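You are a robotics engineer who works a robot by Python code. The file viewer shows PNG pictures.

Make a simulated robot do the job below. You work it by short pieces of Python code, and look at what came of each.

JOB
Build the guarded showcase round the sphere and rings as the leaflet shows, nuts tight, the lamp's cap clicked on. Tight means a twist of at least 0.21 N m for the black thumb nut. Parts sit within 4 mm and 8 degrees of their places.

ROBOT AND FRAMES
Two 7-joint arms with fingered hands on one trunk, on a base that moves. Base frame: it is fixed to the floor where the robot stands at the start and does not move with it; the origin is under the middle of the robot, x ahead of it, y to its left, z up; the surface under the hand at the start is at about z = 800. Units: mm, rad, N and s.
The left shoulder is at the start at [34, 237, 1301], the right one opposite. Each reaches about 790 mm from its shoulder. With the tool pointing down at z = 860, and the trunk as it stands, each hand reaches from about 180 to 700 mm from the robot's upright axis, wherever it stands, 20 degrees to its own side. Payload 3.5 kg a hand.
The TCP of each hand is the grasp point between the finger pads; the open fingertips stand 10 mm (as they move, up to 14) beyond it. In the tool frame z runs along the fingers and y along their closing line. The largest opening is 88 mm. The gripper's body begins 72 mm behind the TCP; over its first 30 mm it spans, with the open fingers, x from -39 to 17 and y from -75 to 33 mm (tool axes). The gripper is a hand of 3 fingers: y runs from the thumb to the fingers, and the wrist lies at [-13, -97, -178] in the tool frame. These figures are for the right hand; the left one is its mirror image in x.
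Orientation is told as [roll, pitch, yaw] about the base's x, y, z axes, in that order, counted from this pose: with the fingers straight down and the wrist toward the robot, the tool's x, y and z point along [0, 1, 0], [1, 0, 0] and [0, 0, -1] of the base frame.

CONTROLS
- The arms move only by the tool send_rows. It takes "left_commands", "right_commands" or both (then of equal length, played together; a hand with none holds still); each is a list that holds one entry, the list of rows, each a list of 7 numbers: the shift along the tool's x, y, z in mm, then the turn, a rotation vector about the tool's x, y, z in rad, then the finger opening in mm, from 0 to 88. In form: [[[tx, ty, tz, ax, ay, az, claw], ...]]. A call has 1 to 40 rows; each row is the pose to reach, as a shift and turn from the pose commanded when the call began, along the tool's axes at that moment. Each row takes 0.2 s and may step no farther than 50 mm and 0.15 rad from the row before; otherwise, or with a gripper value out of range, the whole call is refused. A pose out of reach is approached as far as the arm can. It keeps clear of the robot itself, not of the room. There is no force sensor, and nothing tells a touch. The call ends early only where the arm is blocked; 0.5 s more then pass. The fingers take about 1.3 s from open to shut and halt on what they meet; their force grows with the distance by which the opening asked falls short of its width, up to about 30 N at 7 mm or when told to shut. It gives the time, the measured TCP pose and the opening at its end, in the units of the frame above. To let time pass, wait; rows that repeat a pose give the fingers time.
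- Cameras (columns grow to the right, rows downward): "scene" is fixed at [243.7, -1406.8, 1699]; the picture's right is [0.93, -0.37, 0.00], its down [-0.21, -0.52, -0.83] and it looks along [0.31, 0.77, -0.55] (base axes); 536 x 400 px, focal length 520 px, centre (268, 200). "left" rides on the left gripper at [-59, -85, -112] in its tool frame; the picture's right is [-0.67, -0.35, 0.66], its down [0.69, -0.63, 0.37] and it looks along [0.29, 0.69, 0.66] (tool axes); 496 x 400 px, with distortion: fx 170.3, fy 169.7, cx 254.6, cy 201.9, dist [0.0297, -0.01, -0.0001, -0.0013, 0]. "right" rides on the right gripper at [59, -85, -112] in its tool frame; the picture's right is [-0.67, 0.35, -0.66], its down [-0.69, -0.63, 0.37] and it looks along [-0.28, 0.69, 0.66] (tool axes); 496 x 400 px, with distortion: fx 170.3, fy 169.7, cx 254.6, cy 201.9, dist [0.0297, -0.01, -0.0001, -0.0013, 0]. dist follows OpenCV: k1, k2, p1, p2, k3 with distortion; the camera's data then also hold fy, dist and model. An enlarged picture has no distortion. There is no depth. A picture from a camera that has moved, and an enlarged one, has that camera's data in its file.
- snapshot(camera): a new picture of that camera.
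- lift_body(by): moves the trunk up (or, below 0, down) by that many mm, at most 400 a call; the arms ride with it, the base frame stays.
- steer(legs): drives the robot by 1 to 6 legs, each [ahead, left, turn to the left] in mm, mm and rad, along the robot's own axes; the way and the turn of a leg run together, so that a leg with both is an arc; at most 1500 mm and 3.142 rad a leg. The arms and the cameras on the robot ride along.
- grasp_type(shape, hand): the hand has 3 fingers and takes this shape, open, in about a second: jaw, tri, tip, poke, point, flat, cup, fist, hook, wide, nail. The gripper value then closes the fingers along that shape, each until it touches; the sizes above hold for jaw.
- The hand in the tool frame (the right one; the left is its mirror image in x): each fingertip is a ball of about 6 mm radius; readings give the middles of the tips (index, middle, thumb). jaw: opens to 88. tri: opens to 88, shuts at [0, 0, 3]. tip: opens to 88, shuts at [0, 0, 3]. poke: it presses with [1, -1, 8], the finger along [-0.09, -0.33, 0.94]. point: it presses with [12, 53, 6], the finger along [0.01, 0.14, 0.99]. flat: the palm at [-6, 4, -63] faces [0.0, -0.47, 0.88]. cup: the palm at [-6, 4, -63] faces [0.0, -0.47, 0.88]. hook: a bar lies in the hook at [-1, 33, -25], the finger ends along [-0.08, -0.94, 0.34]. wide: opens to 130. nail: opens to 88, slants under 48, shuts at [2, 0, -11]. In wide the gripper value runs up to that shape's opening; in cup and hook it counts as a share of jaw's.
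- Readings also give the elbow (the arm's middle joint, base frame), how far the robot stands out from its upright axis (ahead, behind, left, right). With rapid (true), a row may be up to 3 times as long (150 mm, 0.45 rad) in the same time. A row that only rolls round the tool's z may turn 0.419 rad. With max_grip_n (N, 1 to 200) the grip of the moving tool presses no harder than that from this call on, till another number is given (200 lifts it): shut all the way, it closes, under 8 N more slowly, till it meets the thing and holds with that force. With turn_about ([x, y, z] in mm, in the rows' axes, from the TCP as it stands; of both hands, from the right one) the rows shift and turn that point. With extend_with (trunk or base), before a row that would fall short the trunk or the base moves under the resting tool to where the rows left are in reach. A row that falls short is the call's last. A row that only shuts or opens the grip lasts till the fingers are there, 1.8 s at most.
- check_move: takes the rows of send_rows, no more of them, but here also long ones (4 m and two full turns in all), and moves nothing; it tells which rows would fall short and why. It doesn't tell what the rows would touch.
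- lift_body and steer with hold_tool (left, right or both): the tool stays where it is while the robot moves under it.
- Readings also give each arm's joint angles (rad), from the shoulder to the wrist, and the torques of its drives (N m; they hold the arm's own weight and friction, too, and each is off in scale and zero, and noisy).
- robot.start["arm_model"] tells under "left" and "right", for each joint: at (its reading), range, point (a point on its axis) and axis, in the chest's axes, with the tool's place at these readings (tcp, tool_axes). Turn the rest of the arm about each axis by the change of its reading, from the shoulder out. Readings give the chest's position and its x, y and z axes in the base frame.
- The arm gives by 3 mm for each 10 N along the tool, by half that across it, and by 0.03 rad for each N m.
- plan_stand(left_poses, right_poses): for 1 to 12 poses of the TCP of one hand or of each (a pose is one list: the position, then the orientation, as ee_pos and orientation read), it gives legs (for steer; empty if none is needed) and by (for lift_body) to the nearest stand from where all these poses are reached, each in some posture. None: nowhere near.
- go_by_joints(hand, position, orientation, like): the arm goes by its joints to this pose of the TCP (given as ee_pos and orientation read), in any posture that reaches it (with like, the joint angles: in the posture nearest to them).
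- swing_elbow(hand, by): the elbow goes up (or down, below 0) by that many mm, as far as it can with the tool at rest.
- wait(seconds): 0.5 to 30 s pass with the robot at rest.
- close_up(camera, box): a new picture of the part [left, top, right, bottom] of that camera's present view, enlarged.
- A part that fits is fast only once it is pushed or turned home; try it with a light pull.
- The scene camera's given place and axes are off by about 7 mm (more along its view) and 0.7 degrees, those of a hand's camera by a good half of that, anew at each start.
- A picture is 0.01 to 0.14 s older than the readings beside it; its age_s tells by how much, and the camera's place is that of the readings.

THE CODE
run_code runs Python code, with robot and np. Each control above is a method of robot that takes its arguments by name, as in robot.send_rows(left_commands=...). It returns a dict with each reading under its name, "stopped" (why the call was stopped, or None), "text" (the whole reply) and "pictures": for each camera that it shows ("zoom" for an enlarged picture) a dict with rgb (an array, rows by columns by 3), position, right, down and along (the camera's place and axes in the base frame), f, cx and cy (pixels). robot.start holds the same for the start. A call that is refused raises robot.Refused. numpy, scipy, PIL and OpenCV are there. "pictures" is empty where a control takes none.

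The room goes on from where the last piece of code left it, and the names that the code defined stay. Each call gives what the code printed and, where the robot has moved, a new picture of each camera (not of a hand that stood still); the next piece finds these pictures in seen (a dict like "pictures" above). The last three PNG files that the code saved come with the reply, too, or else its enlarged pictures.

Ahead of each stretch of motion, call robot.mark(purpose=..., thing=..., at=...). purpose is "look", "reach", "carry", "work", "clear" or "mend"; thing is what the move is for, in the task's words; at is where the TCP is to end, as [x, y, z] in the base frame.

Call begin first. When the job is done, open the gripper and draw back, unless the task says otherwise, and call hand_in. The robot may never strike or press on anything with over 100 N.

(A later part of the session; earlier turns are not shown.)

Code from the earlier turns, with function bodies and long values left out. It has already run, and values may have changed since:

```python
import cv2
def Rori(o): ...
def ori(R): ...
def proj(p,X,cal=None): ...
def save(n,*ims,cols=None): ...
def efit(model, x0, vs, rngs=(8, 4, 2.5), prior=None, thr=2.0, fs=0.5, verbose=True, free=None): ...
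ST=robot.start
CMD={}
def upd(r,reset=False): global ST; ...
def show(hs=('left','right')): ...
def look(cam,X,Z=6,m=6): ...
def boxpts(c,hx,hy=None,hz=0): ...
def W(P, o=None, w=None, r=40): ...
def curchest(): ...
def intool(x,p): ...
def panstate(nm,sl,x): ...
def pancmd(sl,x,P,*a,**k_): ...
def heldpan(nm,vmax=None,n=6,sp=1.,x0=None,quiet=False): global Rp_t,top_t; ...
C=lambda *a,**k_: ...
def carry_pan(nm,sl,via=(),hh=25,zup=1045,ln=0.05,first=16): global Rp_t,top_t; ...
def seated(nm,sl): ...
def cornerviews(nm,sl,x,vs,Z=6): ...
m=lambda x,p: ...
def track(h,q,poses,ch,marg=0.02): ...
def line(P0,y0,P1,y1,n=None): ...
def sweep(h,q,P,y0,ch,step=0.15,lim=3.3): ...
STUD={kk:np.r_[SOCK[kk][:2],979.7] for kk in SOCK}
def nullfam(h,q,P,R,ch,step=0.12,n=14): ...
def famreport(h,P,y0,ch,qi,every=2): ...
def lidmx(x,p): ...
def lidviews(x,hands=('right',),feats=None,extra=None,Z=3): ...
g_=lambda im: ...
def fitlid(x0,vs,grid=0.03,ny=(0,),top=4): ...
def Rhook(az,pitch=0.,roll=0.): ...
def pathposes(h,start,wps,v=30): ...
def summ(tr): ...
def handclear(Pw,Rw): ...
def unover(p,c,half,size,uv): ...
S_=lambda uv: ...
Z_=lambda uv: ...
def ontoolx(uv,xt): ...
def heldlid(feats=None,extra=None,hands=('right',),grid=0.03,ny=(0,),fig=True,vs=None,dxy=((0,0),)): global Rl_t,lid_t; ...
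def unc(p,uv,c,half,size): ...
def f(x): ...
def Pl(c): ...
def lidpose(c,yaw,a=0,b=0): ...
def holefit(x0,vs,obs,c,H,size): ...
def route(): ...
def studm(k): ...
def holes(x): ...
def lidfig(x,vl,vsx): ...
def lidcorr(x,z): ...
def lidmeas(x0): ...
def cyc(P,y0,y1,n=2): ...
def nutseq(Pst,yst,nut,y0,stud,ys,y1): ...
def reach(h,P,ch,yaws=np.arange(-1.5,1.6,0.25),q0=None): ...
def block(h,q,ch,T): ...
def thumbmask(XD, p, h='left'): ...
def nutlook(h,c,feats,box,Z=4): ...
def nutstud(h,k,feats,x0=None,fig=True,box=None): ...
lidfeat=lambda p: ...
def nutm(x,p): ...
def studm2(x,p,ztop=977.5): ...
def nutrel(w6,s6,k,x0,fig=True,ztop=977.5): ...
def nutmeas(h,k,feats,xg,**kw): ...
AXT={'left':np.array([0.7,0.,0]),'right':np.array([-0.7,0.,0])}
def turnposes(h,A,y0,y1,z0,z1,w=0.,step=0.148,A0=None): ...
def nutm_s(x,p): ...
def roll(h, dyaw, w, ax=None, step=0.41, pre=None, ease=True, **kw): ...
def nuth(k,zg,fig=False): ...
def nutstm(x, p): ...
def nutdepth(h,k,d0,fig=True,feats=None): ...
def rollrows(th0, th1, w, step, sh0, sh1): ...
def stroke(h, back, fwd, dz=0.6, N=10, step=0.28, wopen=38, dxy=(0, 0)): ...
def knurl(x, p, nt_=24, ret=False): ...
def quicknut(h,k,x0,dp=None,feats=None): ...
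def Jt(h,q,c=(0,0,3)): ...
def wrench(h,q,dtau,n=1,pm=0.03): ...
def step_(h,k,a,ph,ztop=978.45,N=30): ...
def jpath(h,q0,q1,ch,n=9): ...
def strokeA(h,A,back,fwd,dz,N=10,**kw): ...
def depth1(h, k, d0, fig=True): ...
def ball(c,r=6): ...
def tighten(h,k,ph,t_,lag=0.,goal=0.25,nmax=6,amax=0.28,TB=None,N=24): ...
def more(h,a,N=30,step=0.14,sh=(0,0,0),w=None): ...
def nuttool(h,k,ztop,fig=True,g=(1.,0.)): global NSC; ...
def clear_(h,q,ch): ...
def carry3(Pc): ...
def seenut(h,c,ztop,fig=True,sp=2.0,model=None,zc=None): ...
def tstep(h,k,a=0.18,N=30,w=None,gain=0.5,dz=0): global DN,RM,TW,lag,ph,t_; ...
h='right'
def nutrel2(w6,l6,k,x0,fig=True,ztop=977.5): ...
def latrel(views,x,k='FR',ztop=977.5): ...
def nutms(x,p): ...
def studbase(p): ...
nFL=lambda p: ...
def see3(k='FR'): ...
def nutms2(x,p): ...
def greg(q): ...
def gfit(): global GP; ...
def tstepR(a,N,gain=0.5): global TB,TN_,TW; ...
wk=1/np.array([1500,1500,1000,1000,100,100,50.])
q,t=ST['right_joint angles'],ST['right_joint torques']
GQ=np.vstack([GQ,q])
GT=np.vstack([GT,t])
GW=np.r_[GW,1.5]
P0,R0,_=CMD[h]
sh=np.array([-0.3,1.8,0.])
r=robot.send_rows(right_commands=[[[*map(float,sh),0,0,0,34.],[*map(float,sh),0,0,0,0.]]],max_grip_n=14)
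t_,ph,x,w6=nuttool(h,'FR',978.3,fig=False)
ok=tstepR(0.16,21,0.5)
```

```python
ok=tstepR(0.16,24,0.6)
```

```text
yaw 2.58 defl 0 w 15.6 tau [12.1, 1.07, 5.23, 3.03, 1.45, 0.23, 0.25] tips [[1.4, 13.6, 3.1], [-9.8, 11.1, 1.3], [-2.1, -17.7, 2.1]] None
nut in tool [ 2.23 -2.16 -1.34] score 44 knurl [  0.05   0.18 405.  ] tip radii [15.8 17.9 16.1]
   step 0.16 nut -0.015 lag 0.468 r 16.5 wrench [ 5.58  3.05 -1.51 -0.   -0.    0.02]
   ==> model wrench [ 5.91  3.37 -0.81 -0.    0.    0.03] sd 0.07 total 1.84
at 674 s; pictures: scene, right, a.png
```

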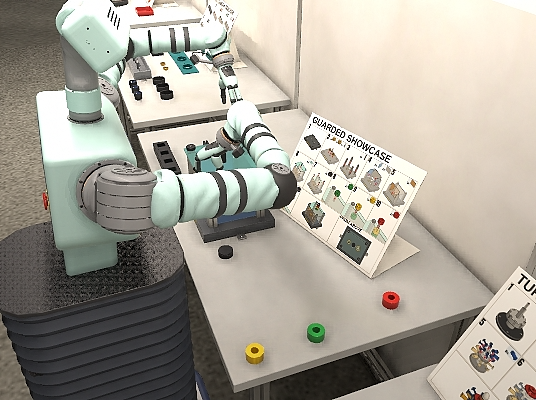

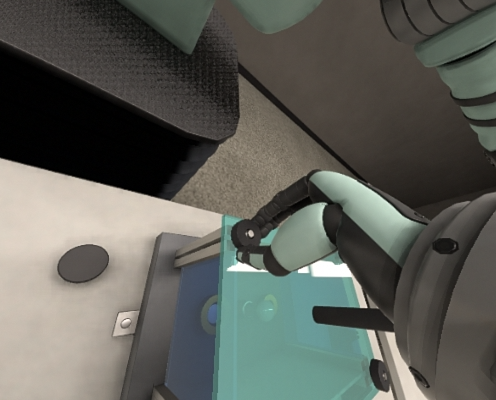

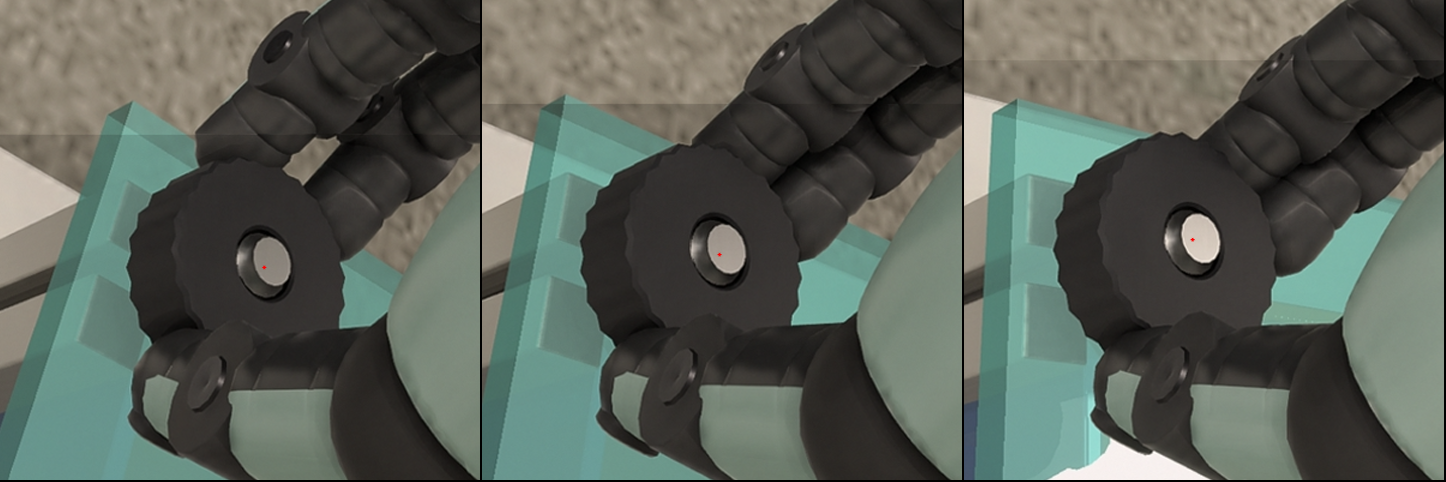

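```python
ok=tstepR(0.15,26,0.75)
```

```text
yaw 2.427 defl -3 w 14.2 tau [11.02, 1.06, 3.95, 4.18, 1.66, -0.36, 0.31] tips [[5.2, 13.8, 4.5], [-9.8, 11.1, 1.3], [-4.8, -16.9, 2.1]] None
nut in tool [ 0.59 -1.48 -1.41] score 50 knurl [  0.07   0.17 431.  ] tip radii [16.  16.3 16.3]
   step 0.15 nut -0.020 lag 0.638 r 16.2 wrench [ 9.91  1.34  0.29 -0.   -0.   -0.05]
   ==> model wrench [10.39  1.63  0.99 -0.   -0.   -0.04] sd 0.07 total 1.82
at 675 s; pictures: scene, right, a.png
```

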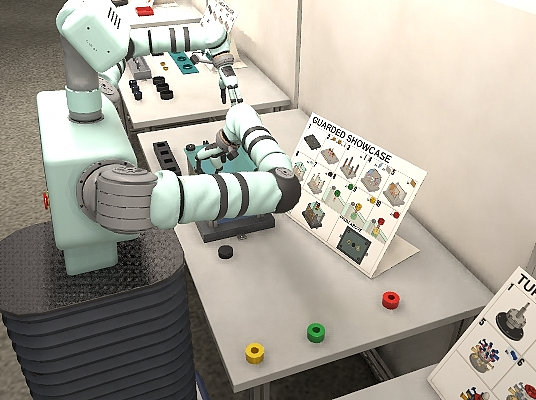

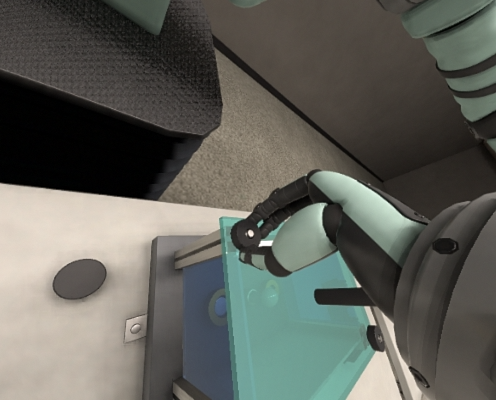

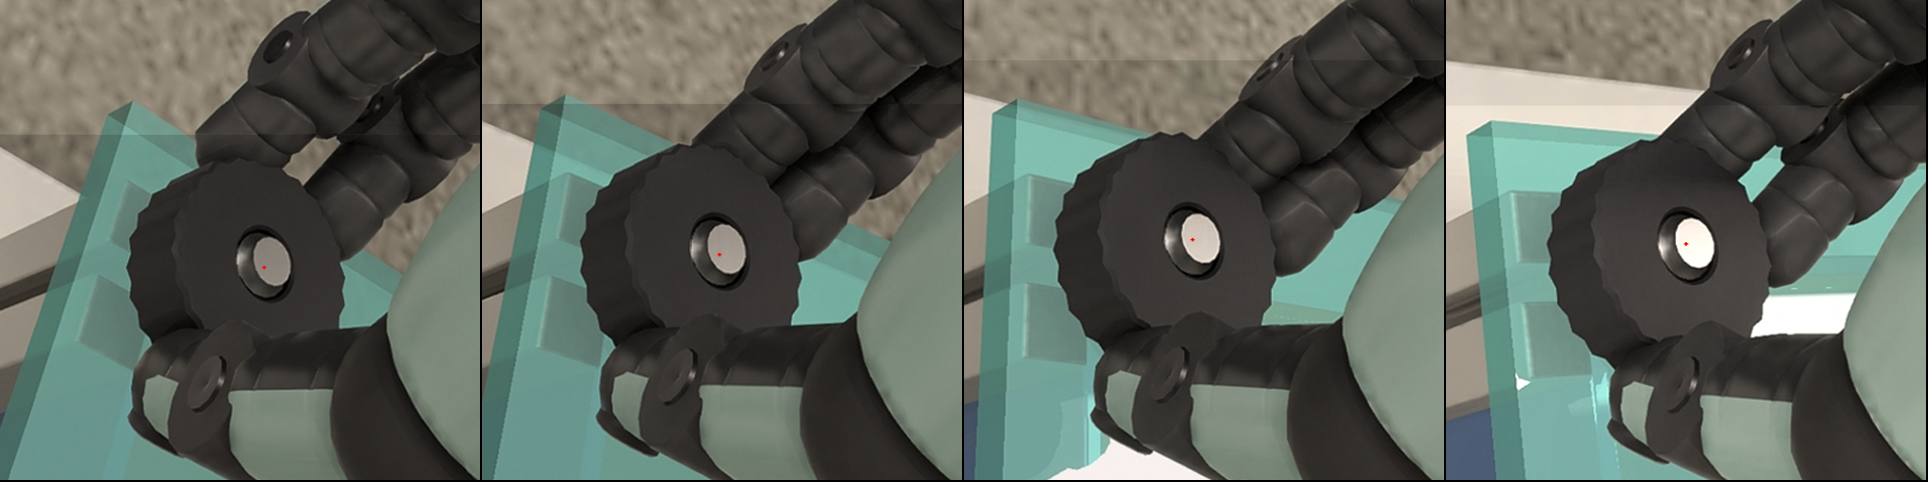

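```python
AXT['right']=np.array([-1.5,-1.0,0.]);ok=tstepR(0.16,26,0.4)
```

```text
yaw 2.268 defl -2 w 13.5 tau [11.0, 1.72, 4.08, 3.76, 1.58, -0.34, 0.35] tips [[5.6, 13.8, 4.0], [-9.8, 11.1, 1.3], [-5.8, -16.7, 0.7]] None
nut in tool [ 1.67 -2.89 -1.46] score 39 knurl [  0.06   0.17 453.  ] tip radii [17.1 18.1 15.7]
   step 0.16 nut 0.014 lag 0.784 r 16.7 wrench [ 9.38 -0.94 -0.19 -0.   -0.    0.05]
   ==> model wrench [10.03 -0.73  0.45 -0.    0.    0.06] sd 0.07 total 1.84
at 675 s; pictures: scene, right, a.png
```

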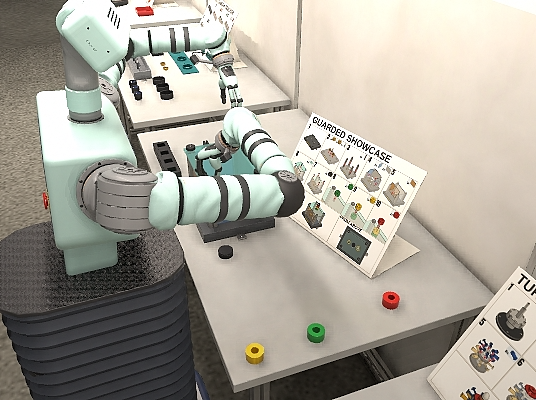

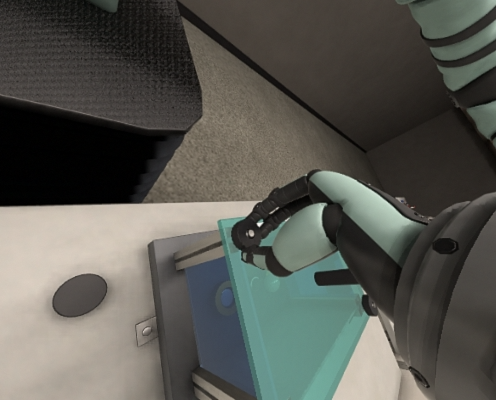

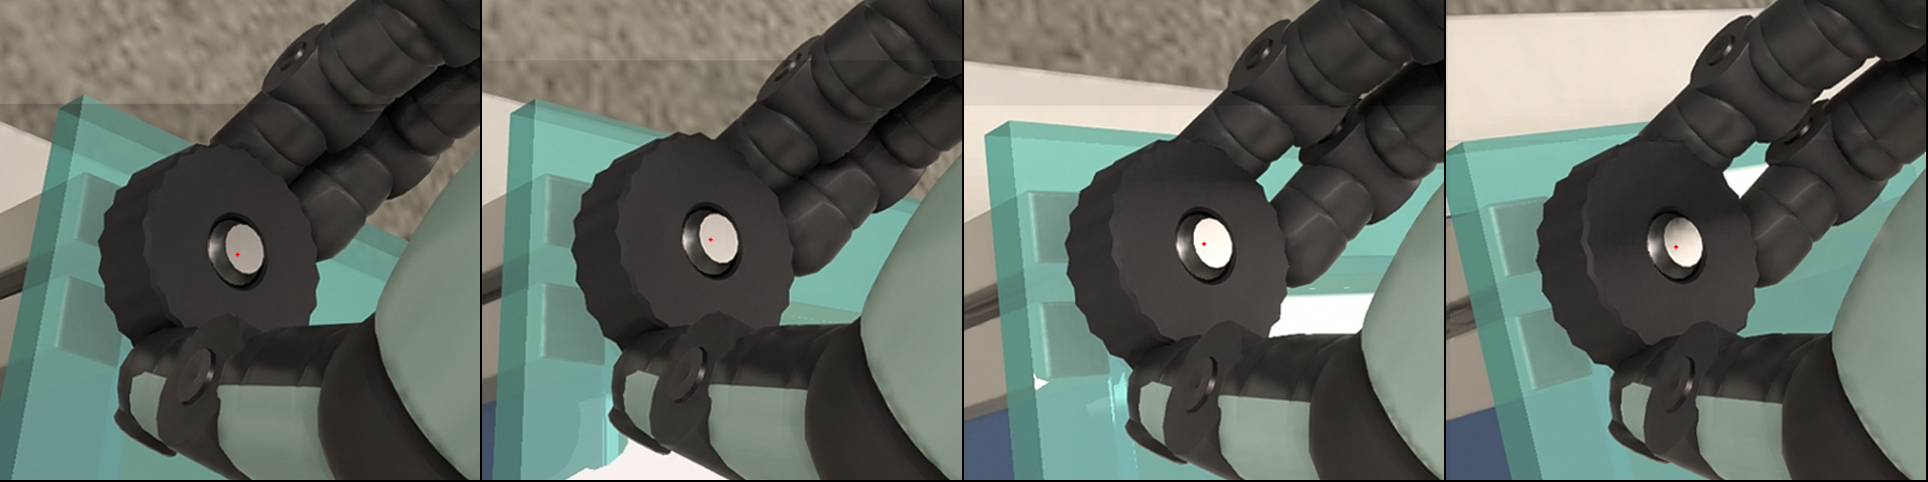

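```python
ch=curchest();qL0=np.array(ST['left_joint angles']);PFR=np.array([546.4,-267.5,977.3])
for ya in(-1.2,-1.7):
    ps=pathposes('left',CMD['left'],[W([600,-60,1085],-1.3,r=60),W([520,-220,1075],ya,r=50),W(PFR+[0,0,40],ya,r=15),W(PFR,ya)])
    tr=track('left',qL0,ps,ch);print(ya,summ(tr),tr[-1][0],tr[-1][6].round(),[int(handclear(*p)) for p in ps])
    for ys in(np.arange(ya,0.6,0.2),np.arange(ya,-3.2,-0.2)):
        t2=track('left',tr[-1][0],[(PFR,Rori([0,0,y])) for y in ys],ch)
        for y,t in zip(ys,t2): J=Jt('left',t[0]);print('  %.2f'%y,'cx %.2f cy %.2f'%(J[:,0]**2@wk*1e3,J[:,1]**2@wk*1e3),t[1],'lim %.2f obs %.0f col %.0f chest %.0f'%(t[2],t[3],t[4],t[5]),t[6].round(),t[0])
```

```text
-1.2 ok 0 lim 0.02 obs 24 col 82 chest 95 jump 0.89 [ 0.36  0.26 -0.08  2.49  2.25 -2.84  1.01] [395. -89. 913.] [77, 83, 74, 60, 49, 42, 38, 36, 37, 41, 49, 54, 47, 35, 10, 2]
  -1.20 cx 0.63 cy 0.14 False lim 0.02 obs 47 col 82 chest 95 [395. -89. 913.] [ 0.36  0.26 -0.08  2.49  2.25 -2.84  1.01]
  -1.00 cx 0.69 cy 0.10 False lim 0.02 obs 46 col 78 chest 93 [396. -94. 913.] [ 0.37  0.24 -0.11  2.49  2.13 -2.84  1.14]
  -0.80 cx 0.74 cy 0.07 False lim 0.02 obs 45 col 79 chest 96 [401. -93. 915.] [ 0.38  0.25 -0.16  2.49  2.01 -2.84  1.31]
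  -0.60 cx 0.76 cy 0.07 False lim 0.02 obs 43 col 87 chest 103 [413. -81. 923.] [ 0.43  0.31 -0.25  2.49  1.91 -2.84  1.53]
  -0.40 cx 0.67 cy 0.16 False lim 0.02 obs 33 col 109 chest 111 [438. -56. 944.] [ 0.52  0.42 -0.41  2.49  1.85 -2.84  1.86]
  -0.20 cx 0.39 cy 0.40 False lim 0.02 obs 15 col 144 chest 115 [482. -24. 994.] [ 0.7   0.6  -0.64  2.49  1.89 -2.84  2.32]
  -0.00 cx 0.15 cy 0.60 False lim 0.02 obs 49 col 176 chest 104 [ 534.  -15. 1069.] [ 1.    0.73 -0.96  2.49  2.02 -2.84  2.85]
  0.20 cx 0.37 cy 0.41 False lim 0.02 obs 74 col 190 chest 90 [ 505. -213. 1434.] [ 2.54  0.43 -2.36  2.49  1.37 -0.97  2.98]
  0.40 cx 0.36 cy 0.38 False lim 0.02 obs 90 col 206 chest 90 [ 477. -228. 1455.] [ 2.66  0.4  -2.41  2.49  1.52 -0.86  2.98]
  -1.20 cx 0.63 cy 0.14 False lim 0.02 obs 47 col 82 chest 95 [395. -89. 913.] [ 0.36  0.26 -0.08  2.49  2.25 -2.84  1.01]
  -1.40 cx 0.56 cy 0.20 True lim 0.02 obs 39 col 90 chest 114 [405. -81. 919.] [ 0.39  0.29 -0.08  2.44  2.38 -2.84  0.89]
  -1.60 cx 0.48 cy 0.26 True lim 0.02 obs 30 col 99 chest 136 [417. -72. 927.] [ 0.44  0.33 -0.09  2.37  2.51 -2.84  0.77]
  -1.80 cx 0.40 cy 0.32 True lim 0.02 obs 19 col 108 chest 160 [431. -63. 938.] [ 0.48  0.37 -0.13  2.3   2.64 -2.84  0.66]
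  -2.00 cx 0.32 cy 0.39 True lim 0.02 obs 8 col 118 chest 173 [446. -54. 950.] [ 0.54  0.42 -0.19  2.23  2.75 -2.84  0.53]
  -2.20 cx 0.24 cy 0.45 True lim 0.02 obs 3 col 128 chest 185 [461. -46. 964.] [ 0.6   0.46 -0.26  2.17  2.84 -2.84  0.4 ]
  -2.40 cx 0.16 cy 0.53 True lim 0.02 obs -1 col 146 chest 188 [479. -31. 986.] [ 0.68  0.54 -0.37  2.11  2.84 -2.72  0.16]
  -2.60 cx 0.11 cy 0.58 True lim 0.02 obs 10 col 165 chest 188 [ 499.  -19. 1014.] [ 0.77  0.62 -0.5   2.06  2.84 -2.61 -0.1 ]
  -2.80 cx 0.12 cy 0.60 True lim 0.02 obs 23 col 184 chest 187 [ 519.  -10. 1048.] [ 0.9   0.7  -0.67  2.03  2.84 -2.49 -0.36]
  -3.00 cx 0.17 cy 0.58 True lim 0.02 obs 35 col 203 chest 186 [ 539.   -8. 1088.] [ 1.04  0.77 -0.86  2.    2.84 -2.39 -0.62]
-1.7 ok 1 lim 0.06 obs 41 col 234 chest 148 jump 0.14 [ 1.06  1.28 -1.04  2.36  2.02 -1.1  -0.21] [ 467.   94. 1173.] [77, 83, 74, 60, 50, 41, 38, 39, 37, 44, 39, 36, 43, 35, 10, 0]
  -1.70 cx 0.48 cy 0.41 True lim 0.15 obs 41 col 234 chest 148 [ 467.   94. 1173.] [ 1.06  1.28 -1.04  2.36  2.02 -1.1  -0.21]
  -1.50 cx 0.54 cy 0.36 True lim 0.08 obs 45 col 224 chest 125 [ 458.  101. 1179.] [ 1.05  1.32 -1.05  2.44  1.83 -1.01  0.05]
  -1.30 cx 0.67 cy 0.29 True lim 0.02 obs 51 col 213 chest 103 [ 440.   97. 1110.] [ 0.74  1.18 -0.69  2.49  1.7  -1.3   0.4 ]
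  -1.10 cx 0.66 cy 0.12 False lim 0.02 obs 47 col 80 chest 94 [395. -92. 913.] [ 0.36  0.25 -0.09  2.49  2.19 -2.84  1.08]
  -0.90 cx 0.72 cy 0.08 False lim 0.02 obs 46 col 78 chest 93 [398. -94. 913.] [ 0.37  0.24 -0.13  2.49  2.07 -2.84  1.22]
  -0.70 cx 0.76 cy 0.06 False lim 0.02 obs 44 col 82 chest 99 [406. -89. 918.] [ 0.4   0.27 -0.2   2.49  1.96 -2.84  1.41]
  -0.50 cx 0.73 cy 0.10 False lim 0.02 obs 38 col 95 chest 107 [424. -70. 931.] [ 0.46  0.36 -0.32  2.49  1.87 -2.84  1.68]
  -0.30 cx 0.55 cy 0.27 False lim 0.02 obs 23 col 126 chest 116 [458. -39. 965.] [ 0.59  0.51 -0.51  2.49  1.86 -2.84  2.07]
  -0.10 cx 0.24 cy 0.52 False lim 0.02 obs 21 col 162 chest 111 [ 509.  -15. 1030.] [ 0.85  0.68 -0.8   2.49  1.95 -2.84  2.58]
  0.10 cx 0.14 cy 0.61 False lim 0.02 obs 62 col 179 chest 103 [ 541.  -14. 1083.] [ 1.05  0.75 -1.02  2.49  2.05 -2.84  2.98]
  0.30 cx 0.39 cy 0.41 False lim 0.02 obs 78 col 194 chest 90 [ 515. -191. 1428.] [ 2.48  0.5  -2.3   2.49  1.49 -1.08  2.98]
  0.50 cx 0.32 cy 0.34 False lim 0.02 obs 95 col 199 chest 39 [ 388. -337. 1453.] [ 2.95  0.04 -2.46  2.49  1.69 -0.45  2.98]
  -1.70 cx 0.48 cy 0.41 True lim 0.15 obs 41 col 234 chest 148 [ 467.   94. 1173.] [ 1.06  1.28 -1.04  2.36  2.02 -1.1  -0.21]
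  -1.90 cx 0.42 cy 0.46 True lim 0.22 obs 39 col 244 chest 171 [ 479.   85. 1168.] [ 1.09  1.23 -1.05  2.29  2.19 -1.21 -0.42]
  -2.10 cx 0.36 cy 0.52 True lim 0.29 obs 41 col 251 chest 188 [ 493.   74. 1164.] [ 1.12  1.17 -1.06  2.23  2.32 -1.34 -0.58]
  -2.30 cx 0.31 cy 0.56 True lim 0.35 obs 44 col 256 chest 188 [ 507.   60. 1162.] [ 1.16  1.11 -1.08  2.16  2.44 -1.48 -0.7 ]
  -2.50 cx 0.28 cy 0.58 True lim 0.33 obs 39 col 254 chest 188 [ 522.   46. 1161.] [ 1.2   1.06 -1.11  2.11  2.53 -1.62 -0.81]
  -2.70 cx 0.27 cy 0.59 True lim 0.25 obs 34 col 250 chest 188 [ 535.   30. 1162.] [ 1.24  1.   -1.14  2.06  2.62 -1.76 -0.9 ]
  -2.90 cx 0.27 cy 0.57 True lim 0.17 obs 34 col 247 chest 186 [ 548.   14. 1164.] [ 1.29  0.94 -1.18  2.03  2.69 -1.89 -0.98]
  -3.10 cx 0.30 cy 0.53 True lim 0.11 obs 39 col 244 chest 185 [ 559.   -2. 1168.] [ 1.33  0.89 -1.22  2.    2.75 -2.01 -1.05]
at 675 s; pictures: none, as the robot has not moved
```

```python
robot.mark(purpose='mend',thing='thumb nut',at=[546,-267,977])
AXT['right']=np.array([-3.0,-0.5,0.]);A=np.array([545.6,-265.0]);ph0=ph;y0=ori(CMD[h][1])[2]
strokeA(h,A,3.05-y0,0,dz=0.0,N=14,wopen=40);t_,ph,x,w6=nuttool(h,'FR',978.3);print('phase',ph0,ph);xf=efit(nutm,x,[w6],prior=[4,4,4,0,0],rngs=(3,2),verbose=False);print('free',intool(xf,w6)[0],CMD[h][0])
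q,t=ST['right_joint angles'],ST['right_joint torques'];print(np.array(t)-greg(q)@GP)
```

```text
t 678.0 stopped None base [238.7, -402.0, 0.011] chest [243.6, -398.2, 1191.4]
right [545.5, -268.6, 977.1] [0.002, -0.004, 3.051] w 41.1 | meas-cmd [ 0.67 -0.66  0.2 ] [-1.63  4.17  1.  ] 
   elbow [586.8, -552.8, 1149.3] q [1.524, 0.094, -1.201, 1.299, 2.646, -1.963, -0.906] 
   tau [13.47, 2.42, 5.36, 1.38, 0.27, 0.15, 0.05] tips [[5.0, 25.7, 2.3], [-10.1, 26.1, 2.7], [-0.2, -27.5, 2.0]]
nut in tool [-2.08 -1.77 -1.37] score 45 knurl [  0.07   0.09 545.  ] tip radii [28.4 29.  25.8]
phase 0.05953909997283979 0.06649396261524602
free [-2.78 -0.83  0.1 ] [ 544.83 -267.94  976.9 ]
[-0.01 -0.05 -0.24  0.09 -0.01  0.01  0.04]
at 678 s; pictures: scene, right, a.png
```

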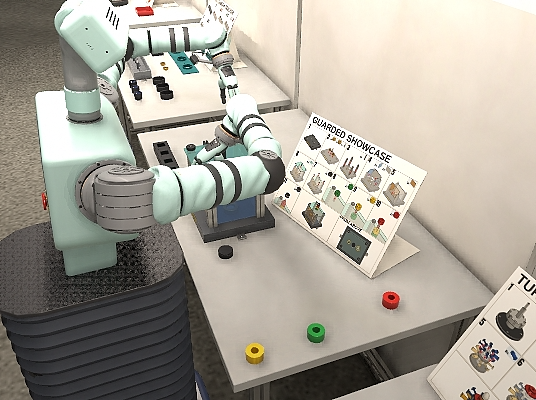

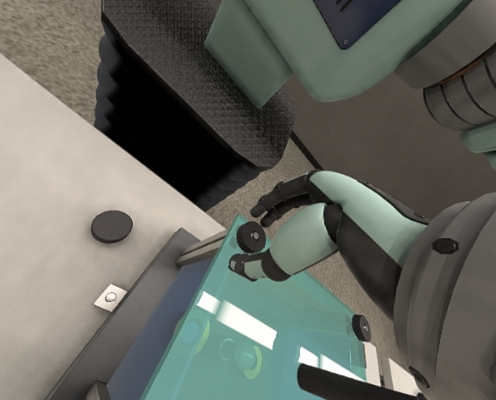

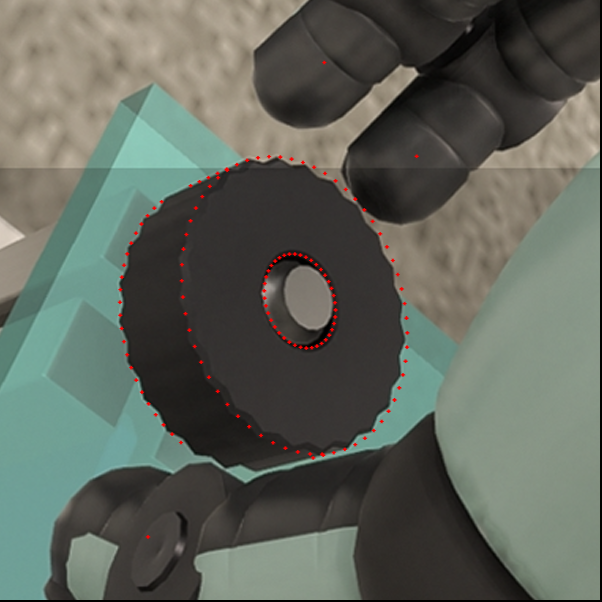

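```python
robot.mark(purpose='work',thing='thumb nut',at=[546,-267,976])
TB=np.array(ST['right_joint torques']);P0,R0,_=CMD[h];sh=np.array([0.,-0.5,1.1])
r=robot.send_rows(right_commands=[[[*map(float,sh),0,0,0,34.],[*map(float,sh),0,0,0,0.]]],max_grip_n=15);upd(r);CMD[h]=[P0+R0@sh,R0,0.];show((h,))
t_,ph,x,w6=nuttool(h,'FR',978.3,fig=False);lag=0;PICS=[];LOGT=[];xf=efit(nutm,x,[w6],prior=[4,4,4,0,0],rngs=(3,2),verbose=False);print('free',intool(xf,w6)[0])
if NSC[0]>28 and abs(t_[0]-AXT[h][0])<2.0 and abs(t_[1])<3.5:
    ok=tstepR(0.16,19,0.5)
```

```text
t 679.9 stopped None base [238.7, -402.0, 0.011] chest [243.5, -398.4, 1191.4]
right [546.9, -270.0, 976.6] [0.0, -0.003, 3.05] w 20.6 | meas-cmd [ 1.57 -2.01  0.8 ] [ 0.27  2.99 -0.  ] 
   elbow [586.8, -552.8, 1149.3] q [1.524, 0.096, -1.201, 1.3, 2.642, -1.962, -0.904] 
   tau [13.39, 2.5, 5.54, 1.19, 0.31, 0.14, -0.02] tips [[6.0, 14.6, 2.8], [-9.8, 16.6, 4.3], [0.8, -16.7, 2.0]]
nut in tool [-4.61 -0.98 -2.34] score 28 knurl [  0.05   0.15 293.  ] tip radii [18.8 18.3 16.6]
free [-4.96 -0.29 -1.55]
at 680 s; pictures: scene, right, 4232_zoom.png, 4233_zoom.png, 4234_zoom.png
```

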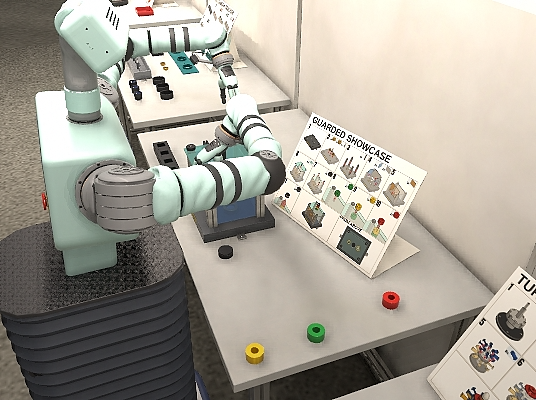

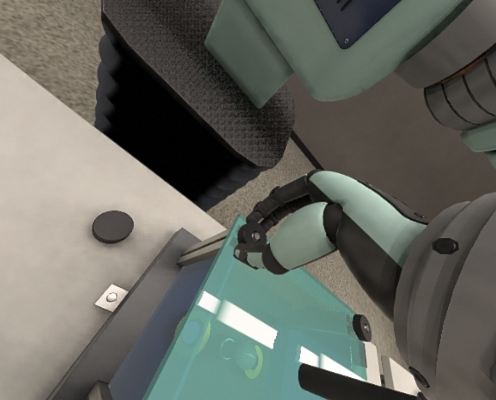

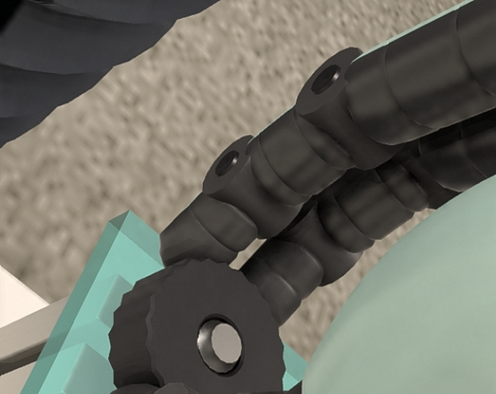

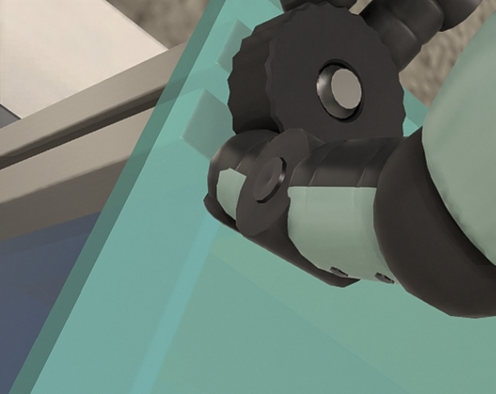

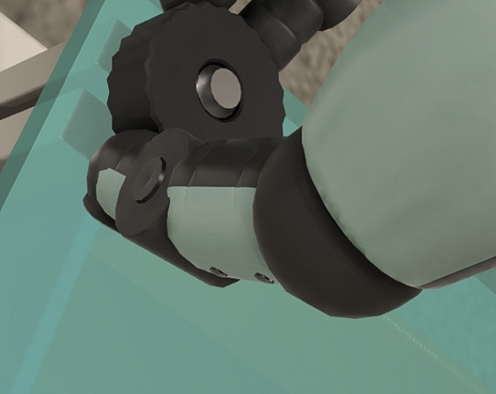

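```python
ok=tstepR(0.16,19,0.7)
```

```text
yaw 2.889 defl -1 w 16.1 tau [13.06, 0.31, 5.93, 1.53, 0.71, 0.86, -0.07] tips [[5.4, 12.0, 2.9], [-8.2, 12.9, 2.1], [-0.7, -14.3, 2.0]] None
nut in tool [-2.8   0.41 -2.56] score 35 knurl [  0.07   0.13 292.  ] tip radii [14.2 13.6 14.9]
   step 0.16 nut -0.016 lag 0.176 r 14.4 wrench [-3.52  3.18  0.33 -0.   -0.   -0.04]
   ==> model wrench [-3.17  3.4   0.89 -0.   -0.    0.  ] sd 0.07 total 1.82
at 681 s; pictures: scene, right, a.png
```

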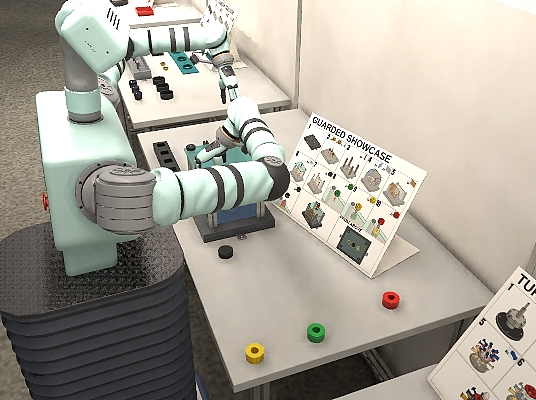

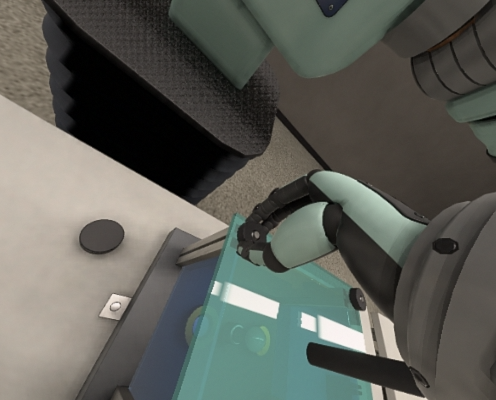

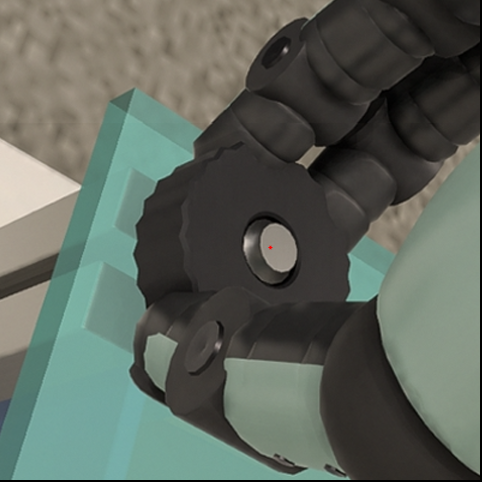

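```python
ok=tstepR(0.16,20,0.0)
```

```text
yaw 2.727 defl -3 w 12.2 tau [12.98, 0.11, 5.87, 1.84, 0.61, 0.84, 0.01] tips [[7.0, 9.3, 1.7], [-8.3, 13.4, 2.6], [-4.3, -14.0, 1.9]] None
nut in tool [-3.96  0.4  -2.73] score 32 knurl [  0.04   0.13 338.  ] tip radii [14.1 13.7 14.4]
   step 0.16 nut 0.029 lag 0.307 r 14.2 wrench [-2.82  3.68  0.8   0.    0.    0.02]
   ==> model wrench [-2.36  3.86  1.42 -0.    0.    0.06] sd 0.07 total 1.85
at 682 s; pictures: scene, right, a.png
```

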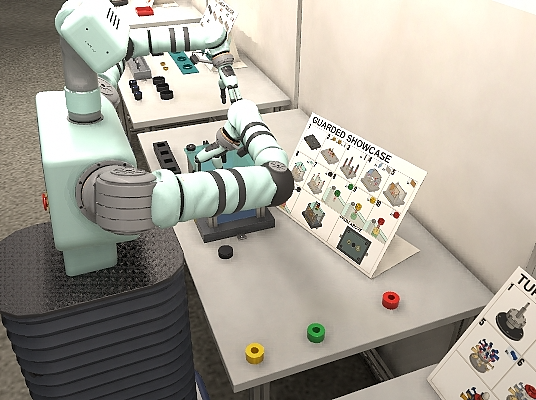

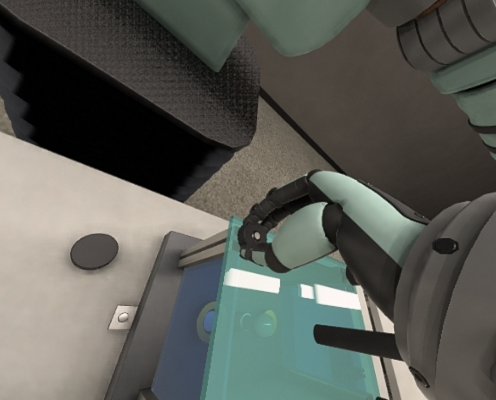

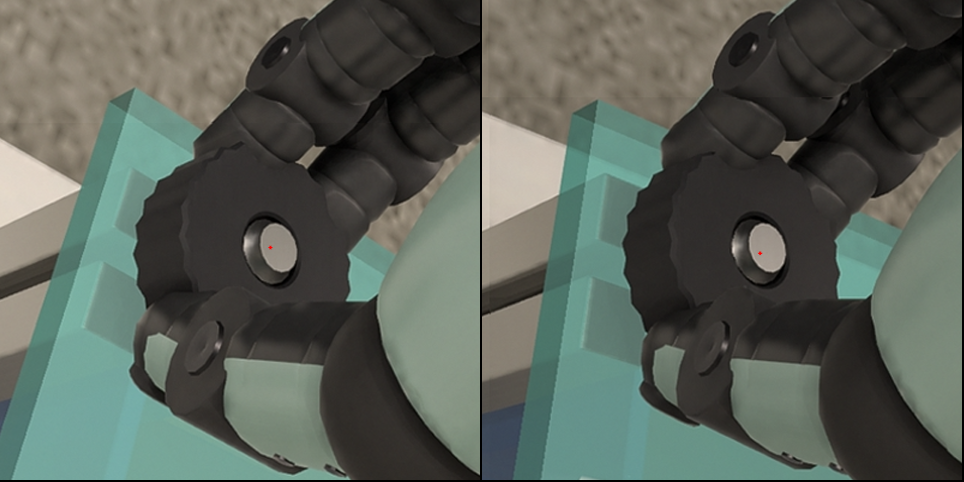

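```python
ok=tstepR(0.16,20,0.6)
```

```text
yaw 2.565 defl -5 w 9.5 tau [13.55, 0.95, 6.26, 1.45, 0.39, 1.19, 0.15] tips [[3.3, 8.8, 3.0], [-10.6, 11.0, 3.0], [-6.0, -12.8, 2.5]] None
nut in tool [-3.14  0.06 -2.49] score 42 knurl [  0.     0.14 353.  ] tip radii [10.9 13.2 13.2]
   step 0.16 nut 0.037 lag 0.430 r 12.6 wrench [-4.16  3.76  0.13 -0.   -0.    0.24]
   ==> model wrench [-3.59  3.88  0.77 -0.   -0.    0.29] sd 0.07 total 1.89
at 683 s; pictures: scene, right, a.png
```

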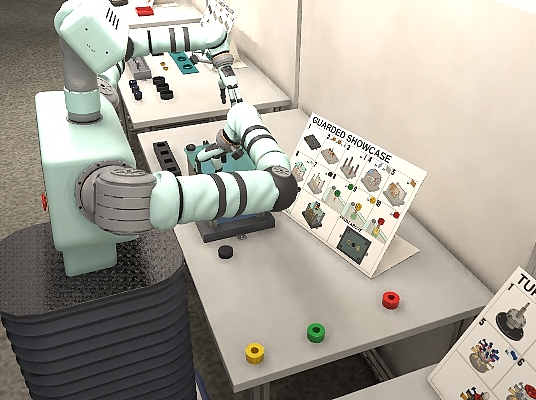

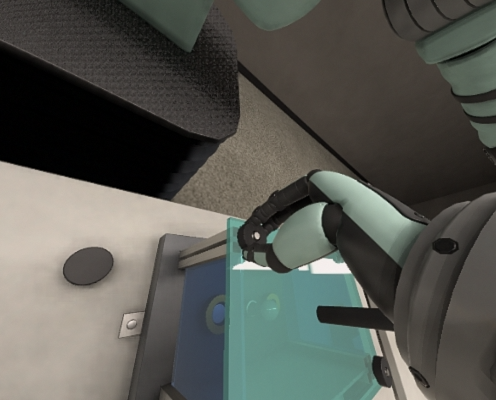

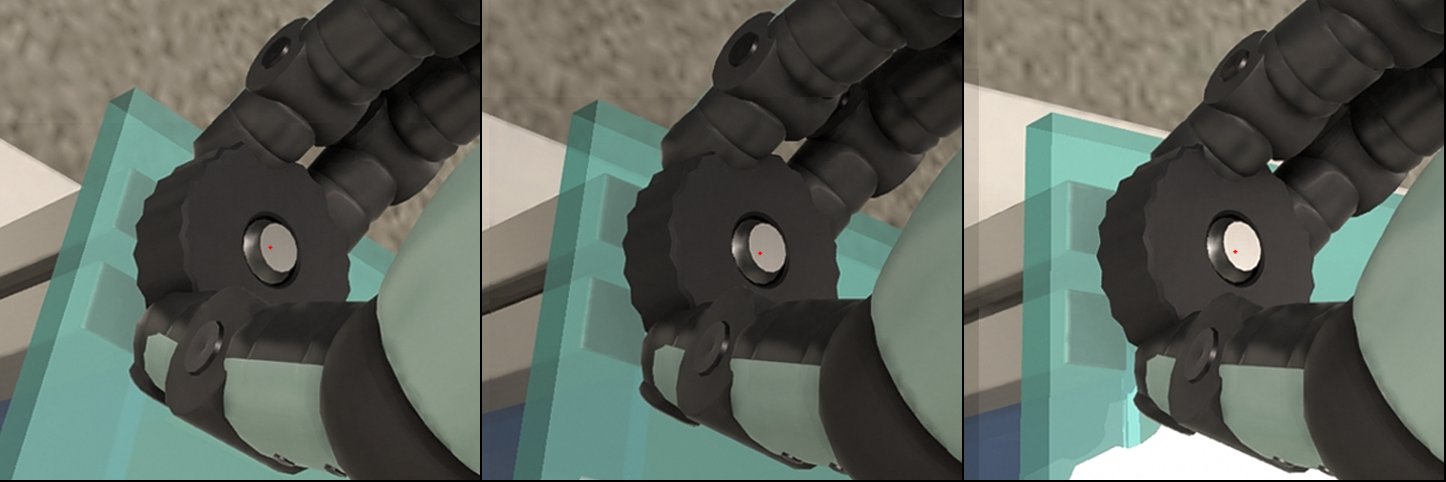

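```python
ok=tstepR(0.13,20,0.0)
```

```text
yaw 2.446 defl 6 w 6.8 tau [10.41, 0.61, 1.75, 3.33, 0.85, -0.58, 0.24] tips [[11.1, 6.2, 3.5], [-10.2, 8.8, 2.8], [-2.5, -13.2, 2.6]] None
nut in tool [ 4.94 -2.02 -2.07] score 29 knurl [  0.09   0.13 364.  ] tip radii [10.3 18.6 13.4]
   step 0.13 nut 0.172 lag 0.388 r 13.9 wrench [ 7.27  2.45  7.16  0.   -0.   -0.02]
   ==> model wrench [ 7.95  2.43  7.73  0.   -0.    0.02] sd 0.07 total 2.06
at 683 s; pictures: scene, right, left, a.png
```

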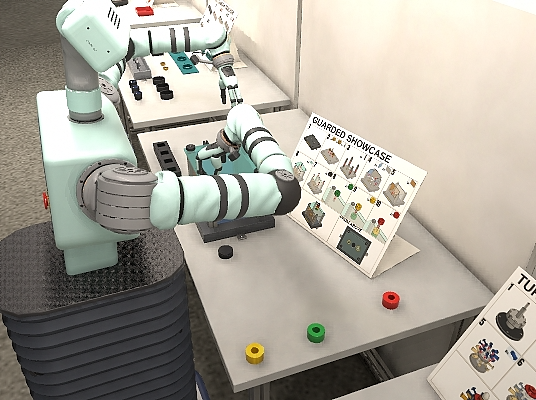

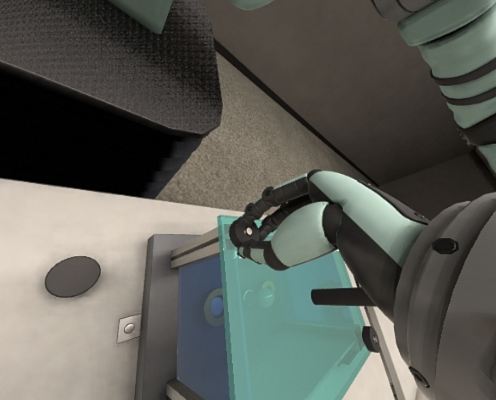

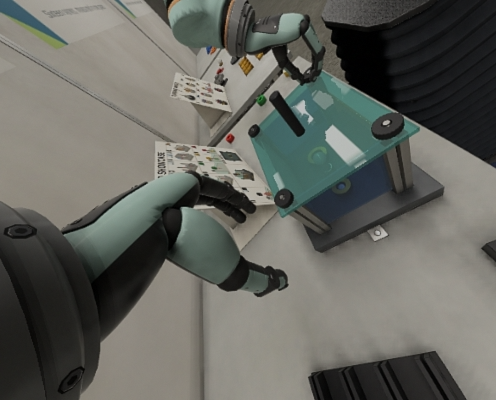

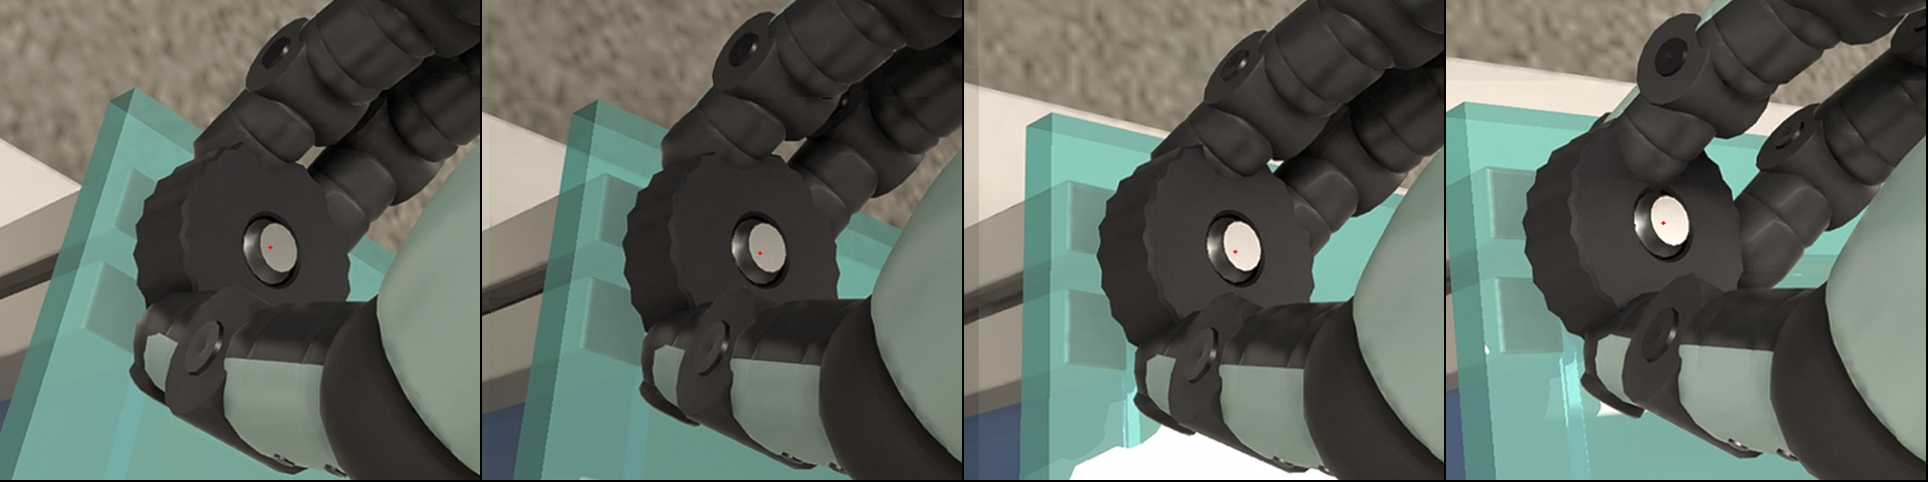

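```python
robot.mark(purpose='mend',thing='thumb nut',at=[546,-267,980])
P0,R0,_=CMD[h];rows=[[1.0,0,-1.,0,0,0,16.],[2.0,0,-2.,0,0,0,26.],[2.5,0,-3.,0,0,0,34.],[2.5,0,-3.,0,0,0,42.]]
r=robot.send_rows(right_commands=[rows]);upd(r);CMD[h]=[P0+R0@np.array([2.5,0,-3.]),R0,42.];show((h,));print(r['stopped'])
t_,ph,x,w6=nuttool(h,'FR',978.3);xf=efit(nutm,x,[w6],prior=[4,4,4,0,0],rngs=(3,2),verbose=False);print('free',intool(xf,w6)[0],knurl(xf,w6))
q,t=ST['right_joint angles'],ST['right_joint torques'];print(np.array(t)-greg(q)@GP)
for q_,t_2 in LOGT[-2:]: print(wrench(h,q_,np.array(t_2)-np.array(t))[0])
```

```text
t 685.3 stopped None base [238.7, -402.0, 0.011] chest [242.3, -398.3, 1192.4]
right [542.6, -268.1, 979.3] [-0.001, -0.005, 2.438] w 42.4 | meas-cmd [ 0.1  -0.83  0.5 ] [ 3.99  3.17 -2.  ] 
   elbow [594.0, -610.2, 1139.7] q [1.435, 0.272, -1.176, 1.604, 2.276, -1.487, -0.492] 
   tau [13.64, 1.92, 5.98, 1.13, 0.3, 0.1, -0.04] tips [[5.1, 27.1, 3.9], [-9.9, 26.7, 3.7], [-0.2, -27.5, 2.1]]
None
nut in tool [-4.33 -2.98  0.59] score 42 knurl [  0.08   0.16 426.  ] tip radii [31.5 30.2 24.9]
free [-4.67 -2.51  1.24] (np.float64(0.07965556463557481), np.float64(0.16164814538446426), 438)
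[ 0.26 -0.31  0.03 -0.27  0.09 -0.09 -0.05]
[-3.76  4.1   1.25 -0.   -0.    0.35]
[ 7.62  2.76  8.28  0.   -0.    0.09]
at 685 s; pictures: scene, right, left, a.png
```

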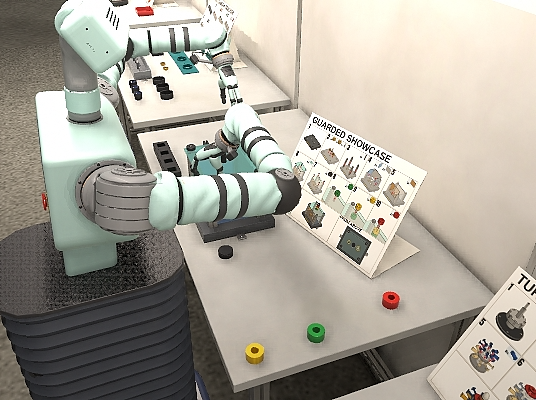

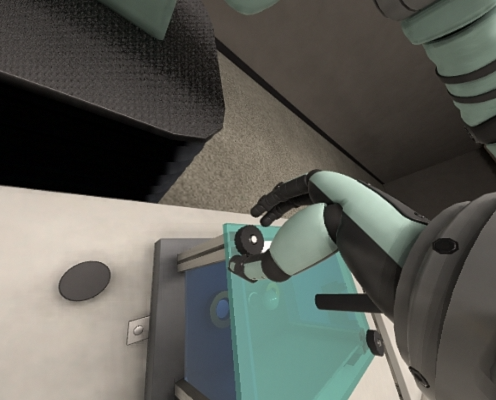

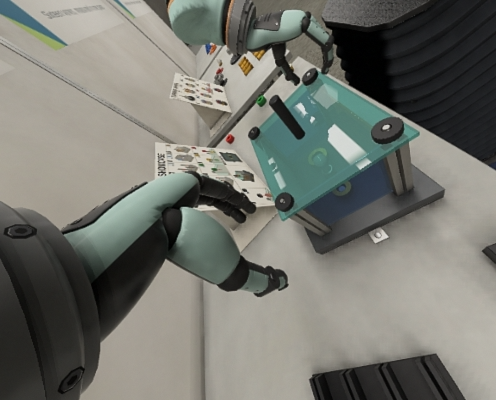

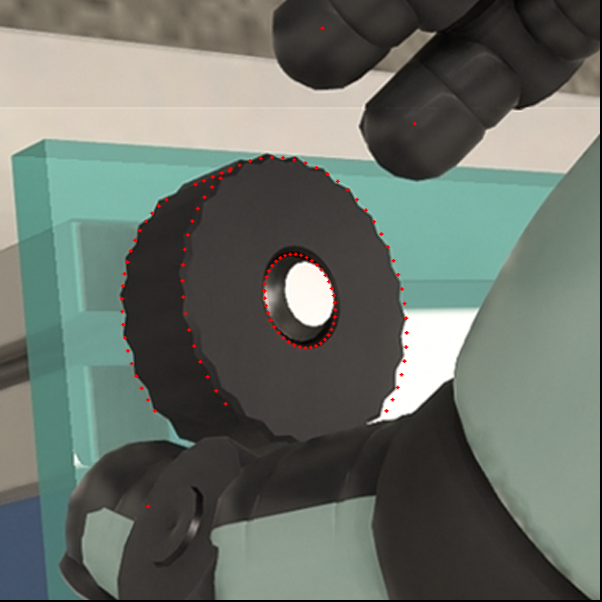

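```python
ims=[look(h,boxpts(STUD['FR']+[0,0,0],22,22,12),Z=6) for i in range(8)]
for p in ims: p['dp']=np.zeros(6)
def topview(p,x,n=300,r=15):
    g=np.linspace(-r,r,n);X=np.stack([*np.meshgrid(g,-g),np.zeros((n,n))],-1).reshape(-1,3)+x[:3];uv=proj(p,X).reshape(n,n,2).astype(np.float32)
    return cv2.remap(p['rgb'].astype(np.float32),uv[...,0],uv[...,1],cv2.INTER_LINEAR).mean(2)
tv=np.mean([topview(p,xf) for p in ims],0);print(np.abs(topview(ims[0],xf)-topview(ims[1],xf)).mean())
def enh(t,k=25):
    d=cv2.GaussianBlur(t,(0,0),2)-cv2.GaussianBlur(t,(0,0),14);return np.repeat(np.clip(128+k*d,0,255).astype(np.uint8)[...,None],3,2)
m=np.median(tv[100:200,60:100]);save('a.png',cv2.resize(np.repeat(np.clip(128+12*(cv2.GaussianBlur(tv,(0,0),1.5)-m),0,255).astype(np.uint8)[...,None],3,2),(700,700)),cv2.resize(np.clip(PICS[2].astype(float)*6-180,0,255).astype(np.uint8),(700,700)))
```

```text
2.8961596
at 685 s; pictures: a.png
```

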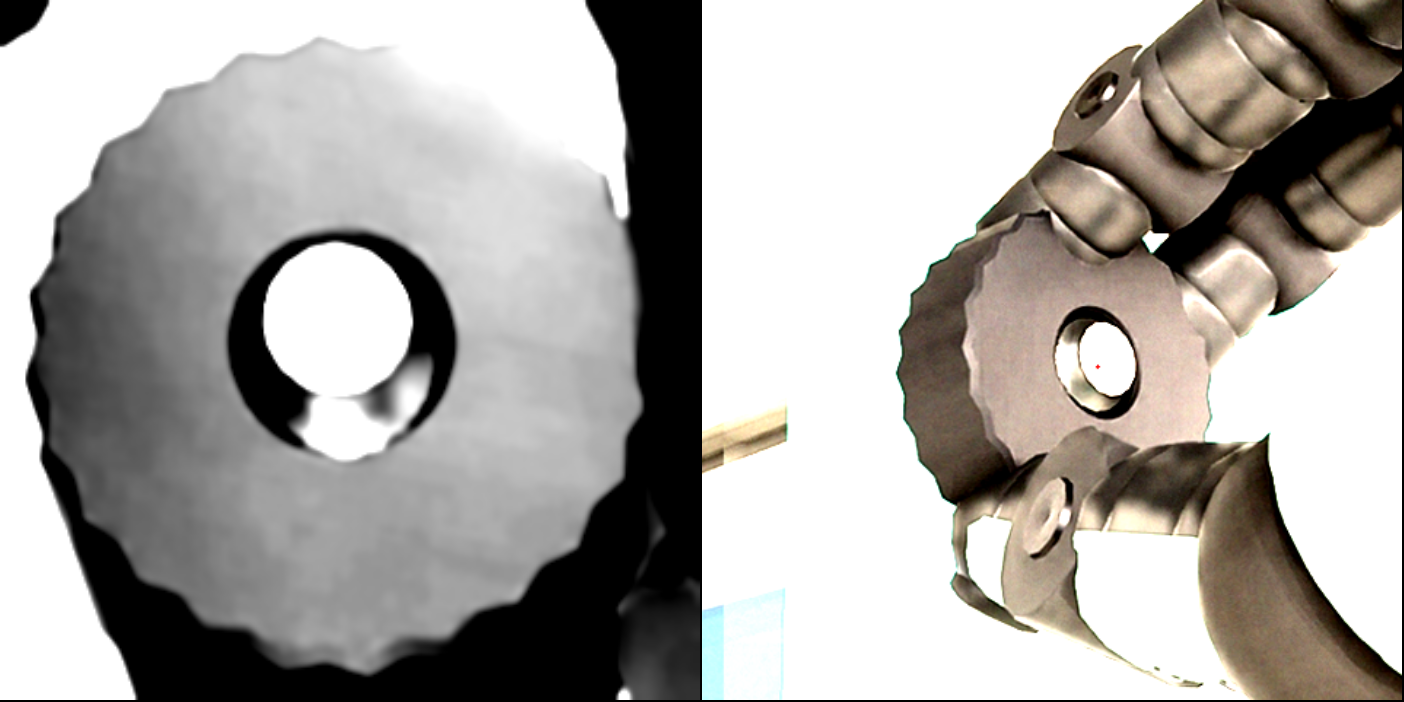

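```python
import os,glob
print(os.getcwd());fs=sorted(glob.glob('**/*_zoom.png',recursive=True));print(len(fs),fs[-5:])
if fs:
    from PIL import Image
    im=Image.open(fs[-1]);print(im.info,im.size)
```

```text
/workdir/runs/start0
2844 ['pics/995_zoom.png', 'pics/996_zoom.png', 'pics/997_zoom.png', 'pics/998_zoom.png', 'pics/999_zoom.png']
{} (496, 394)
at 685 s; pictures: none, as the robot has not moved
```

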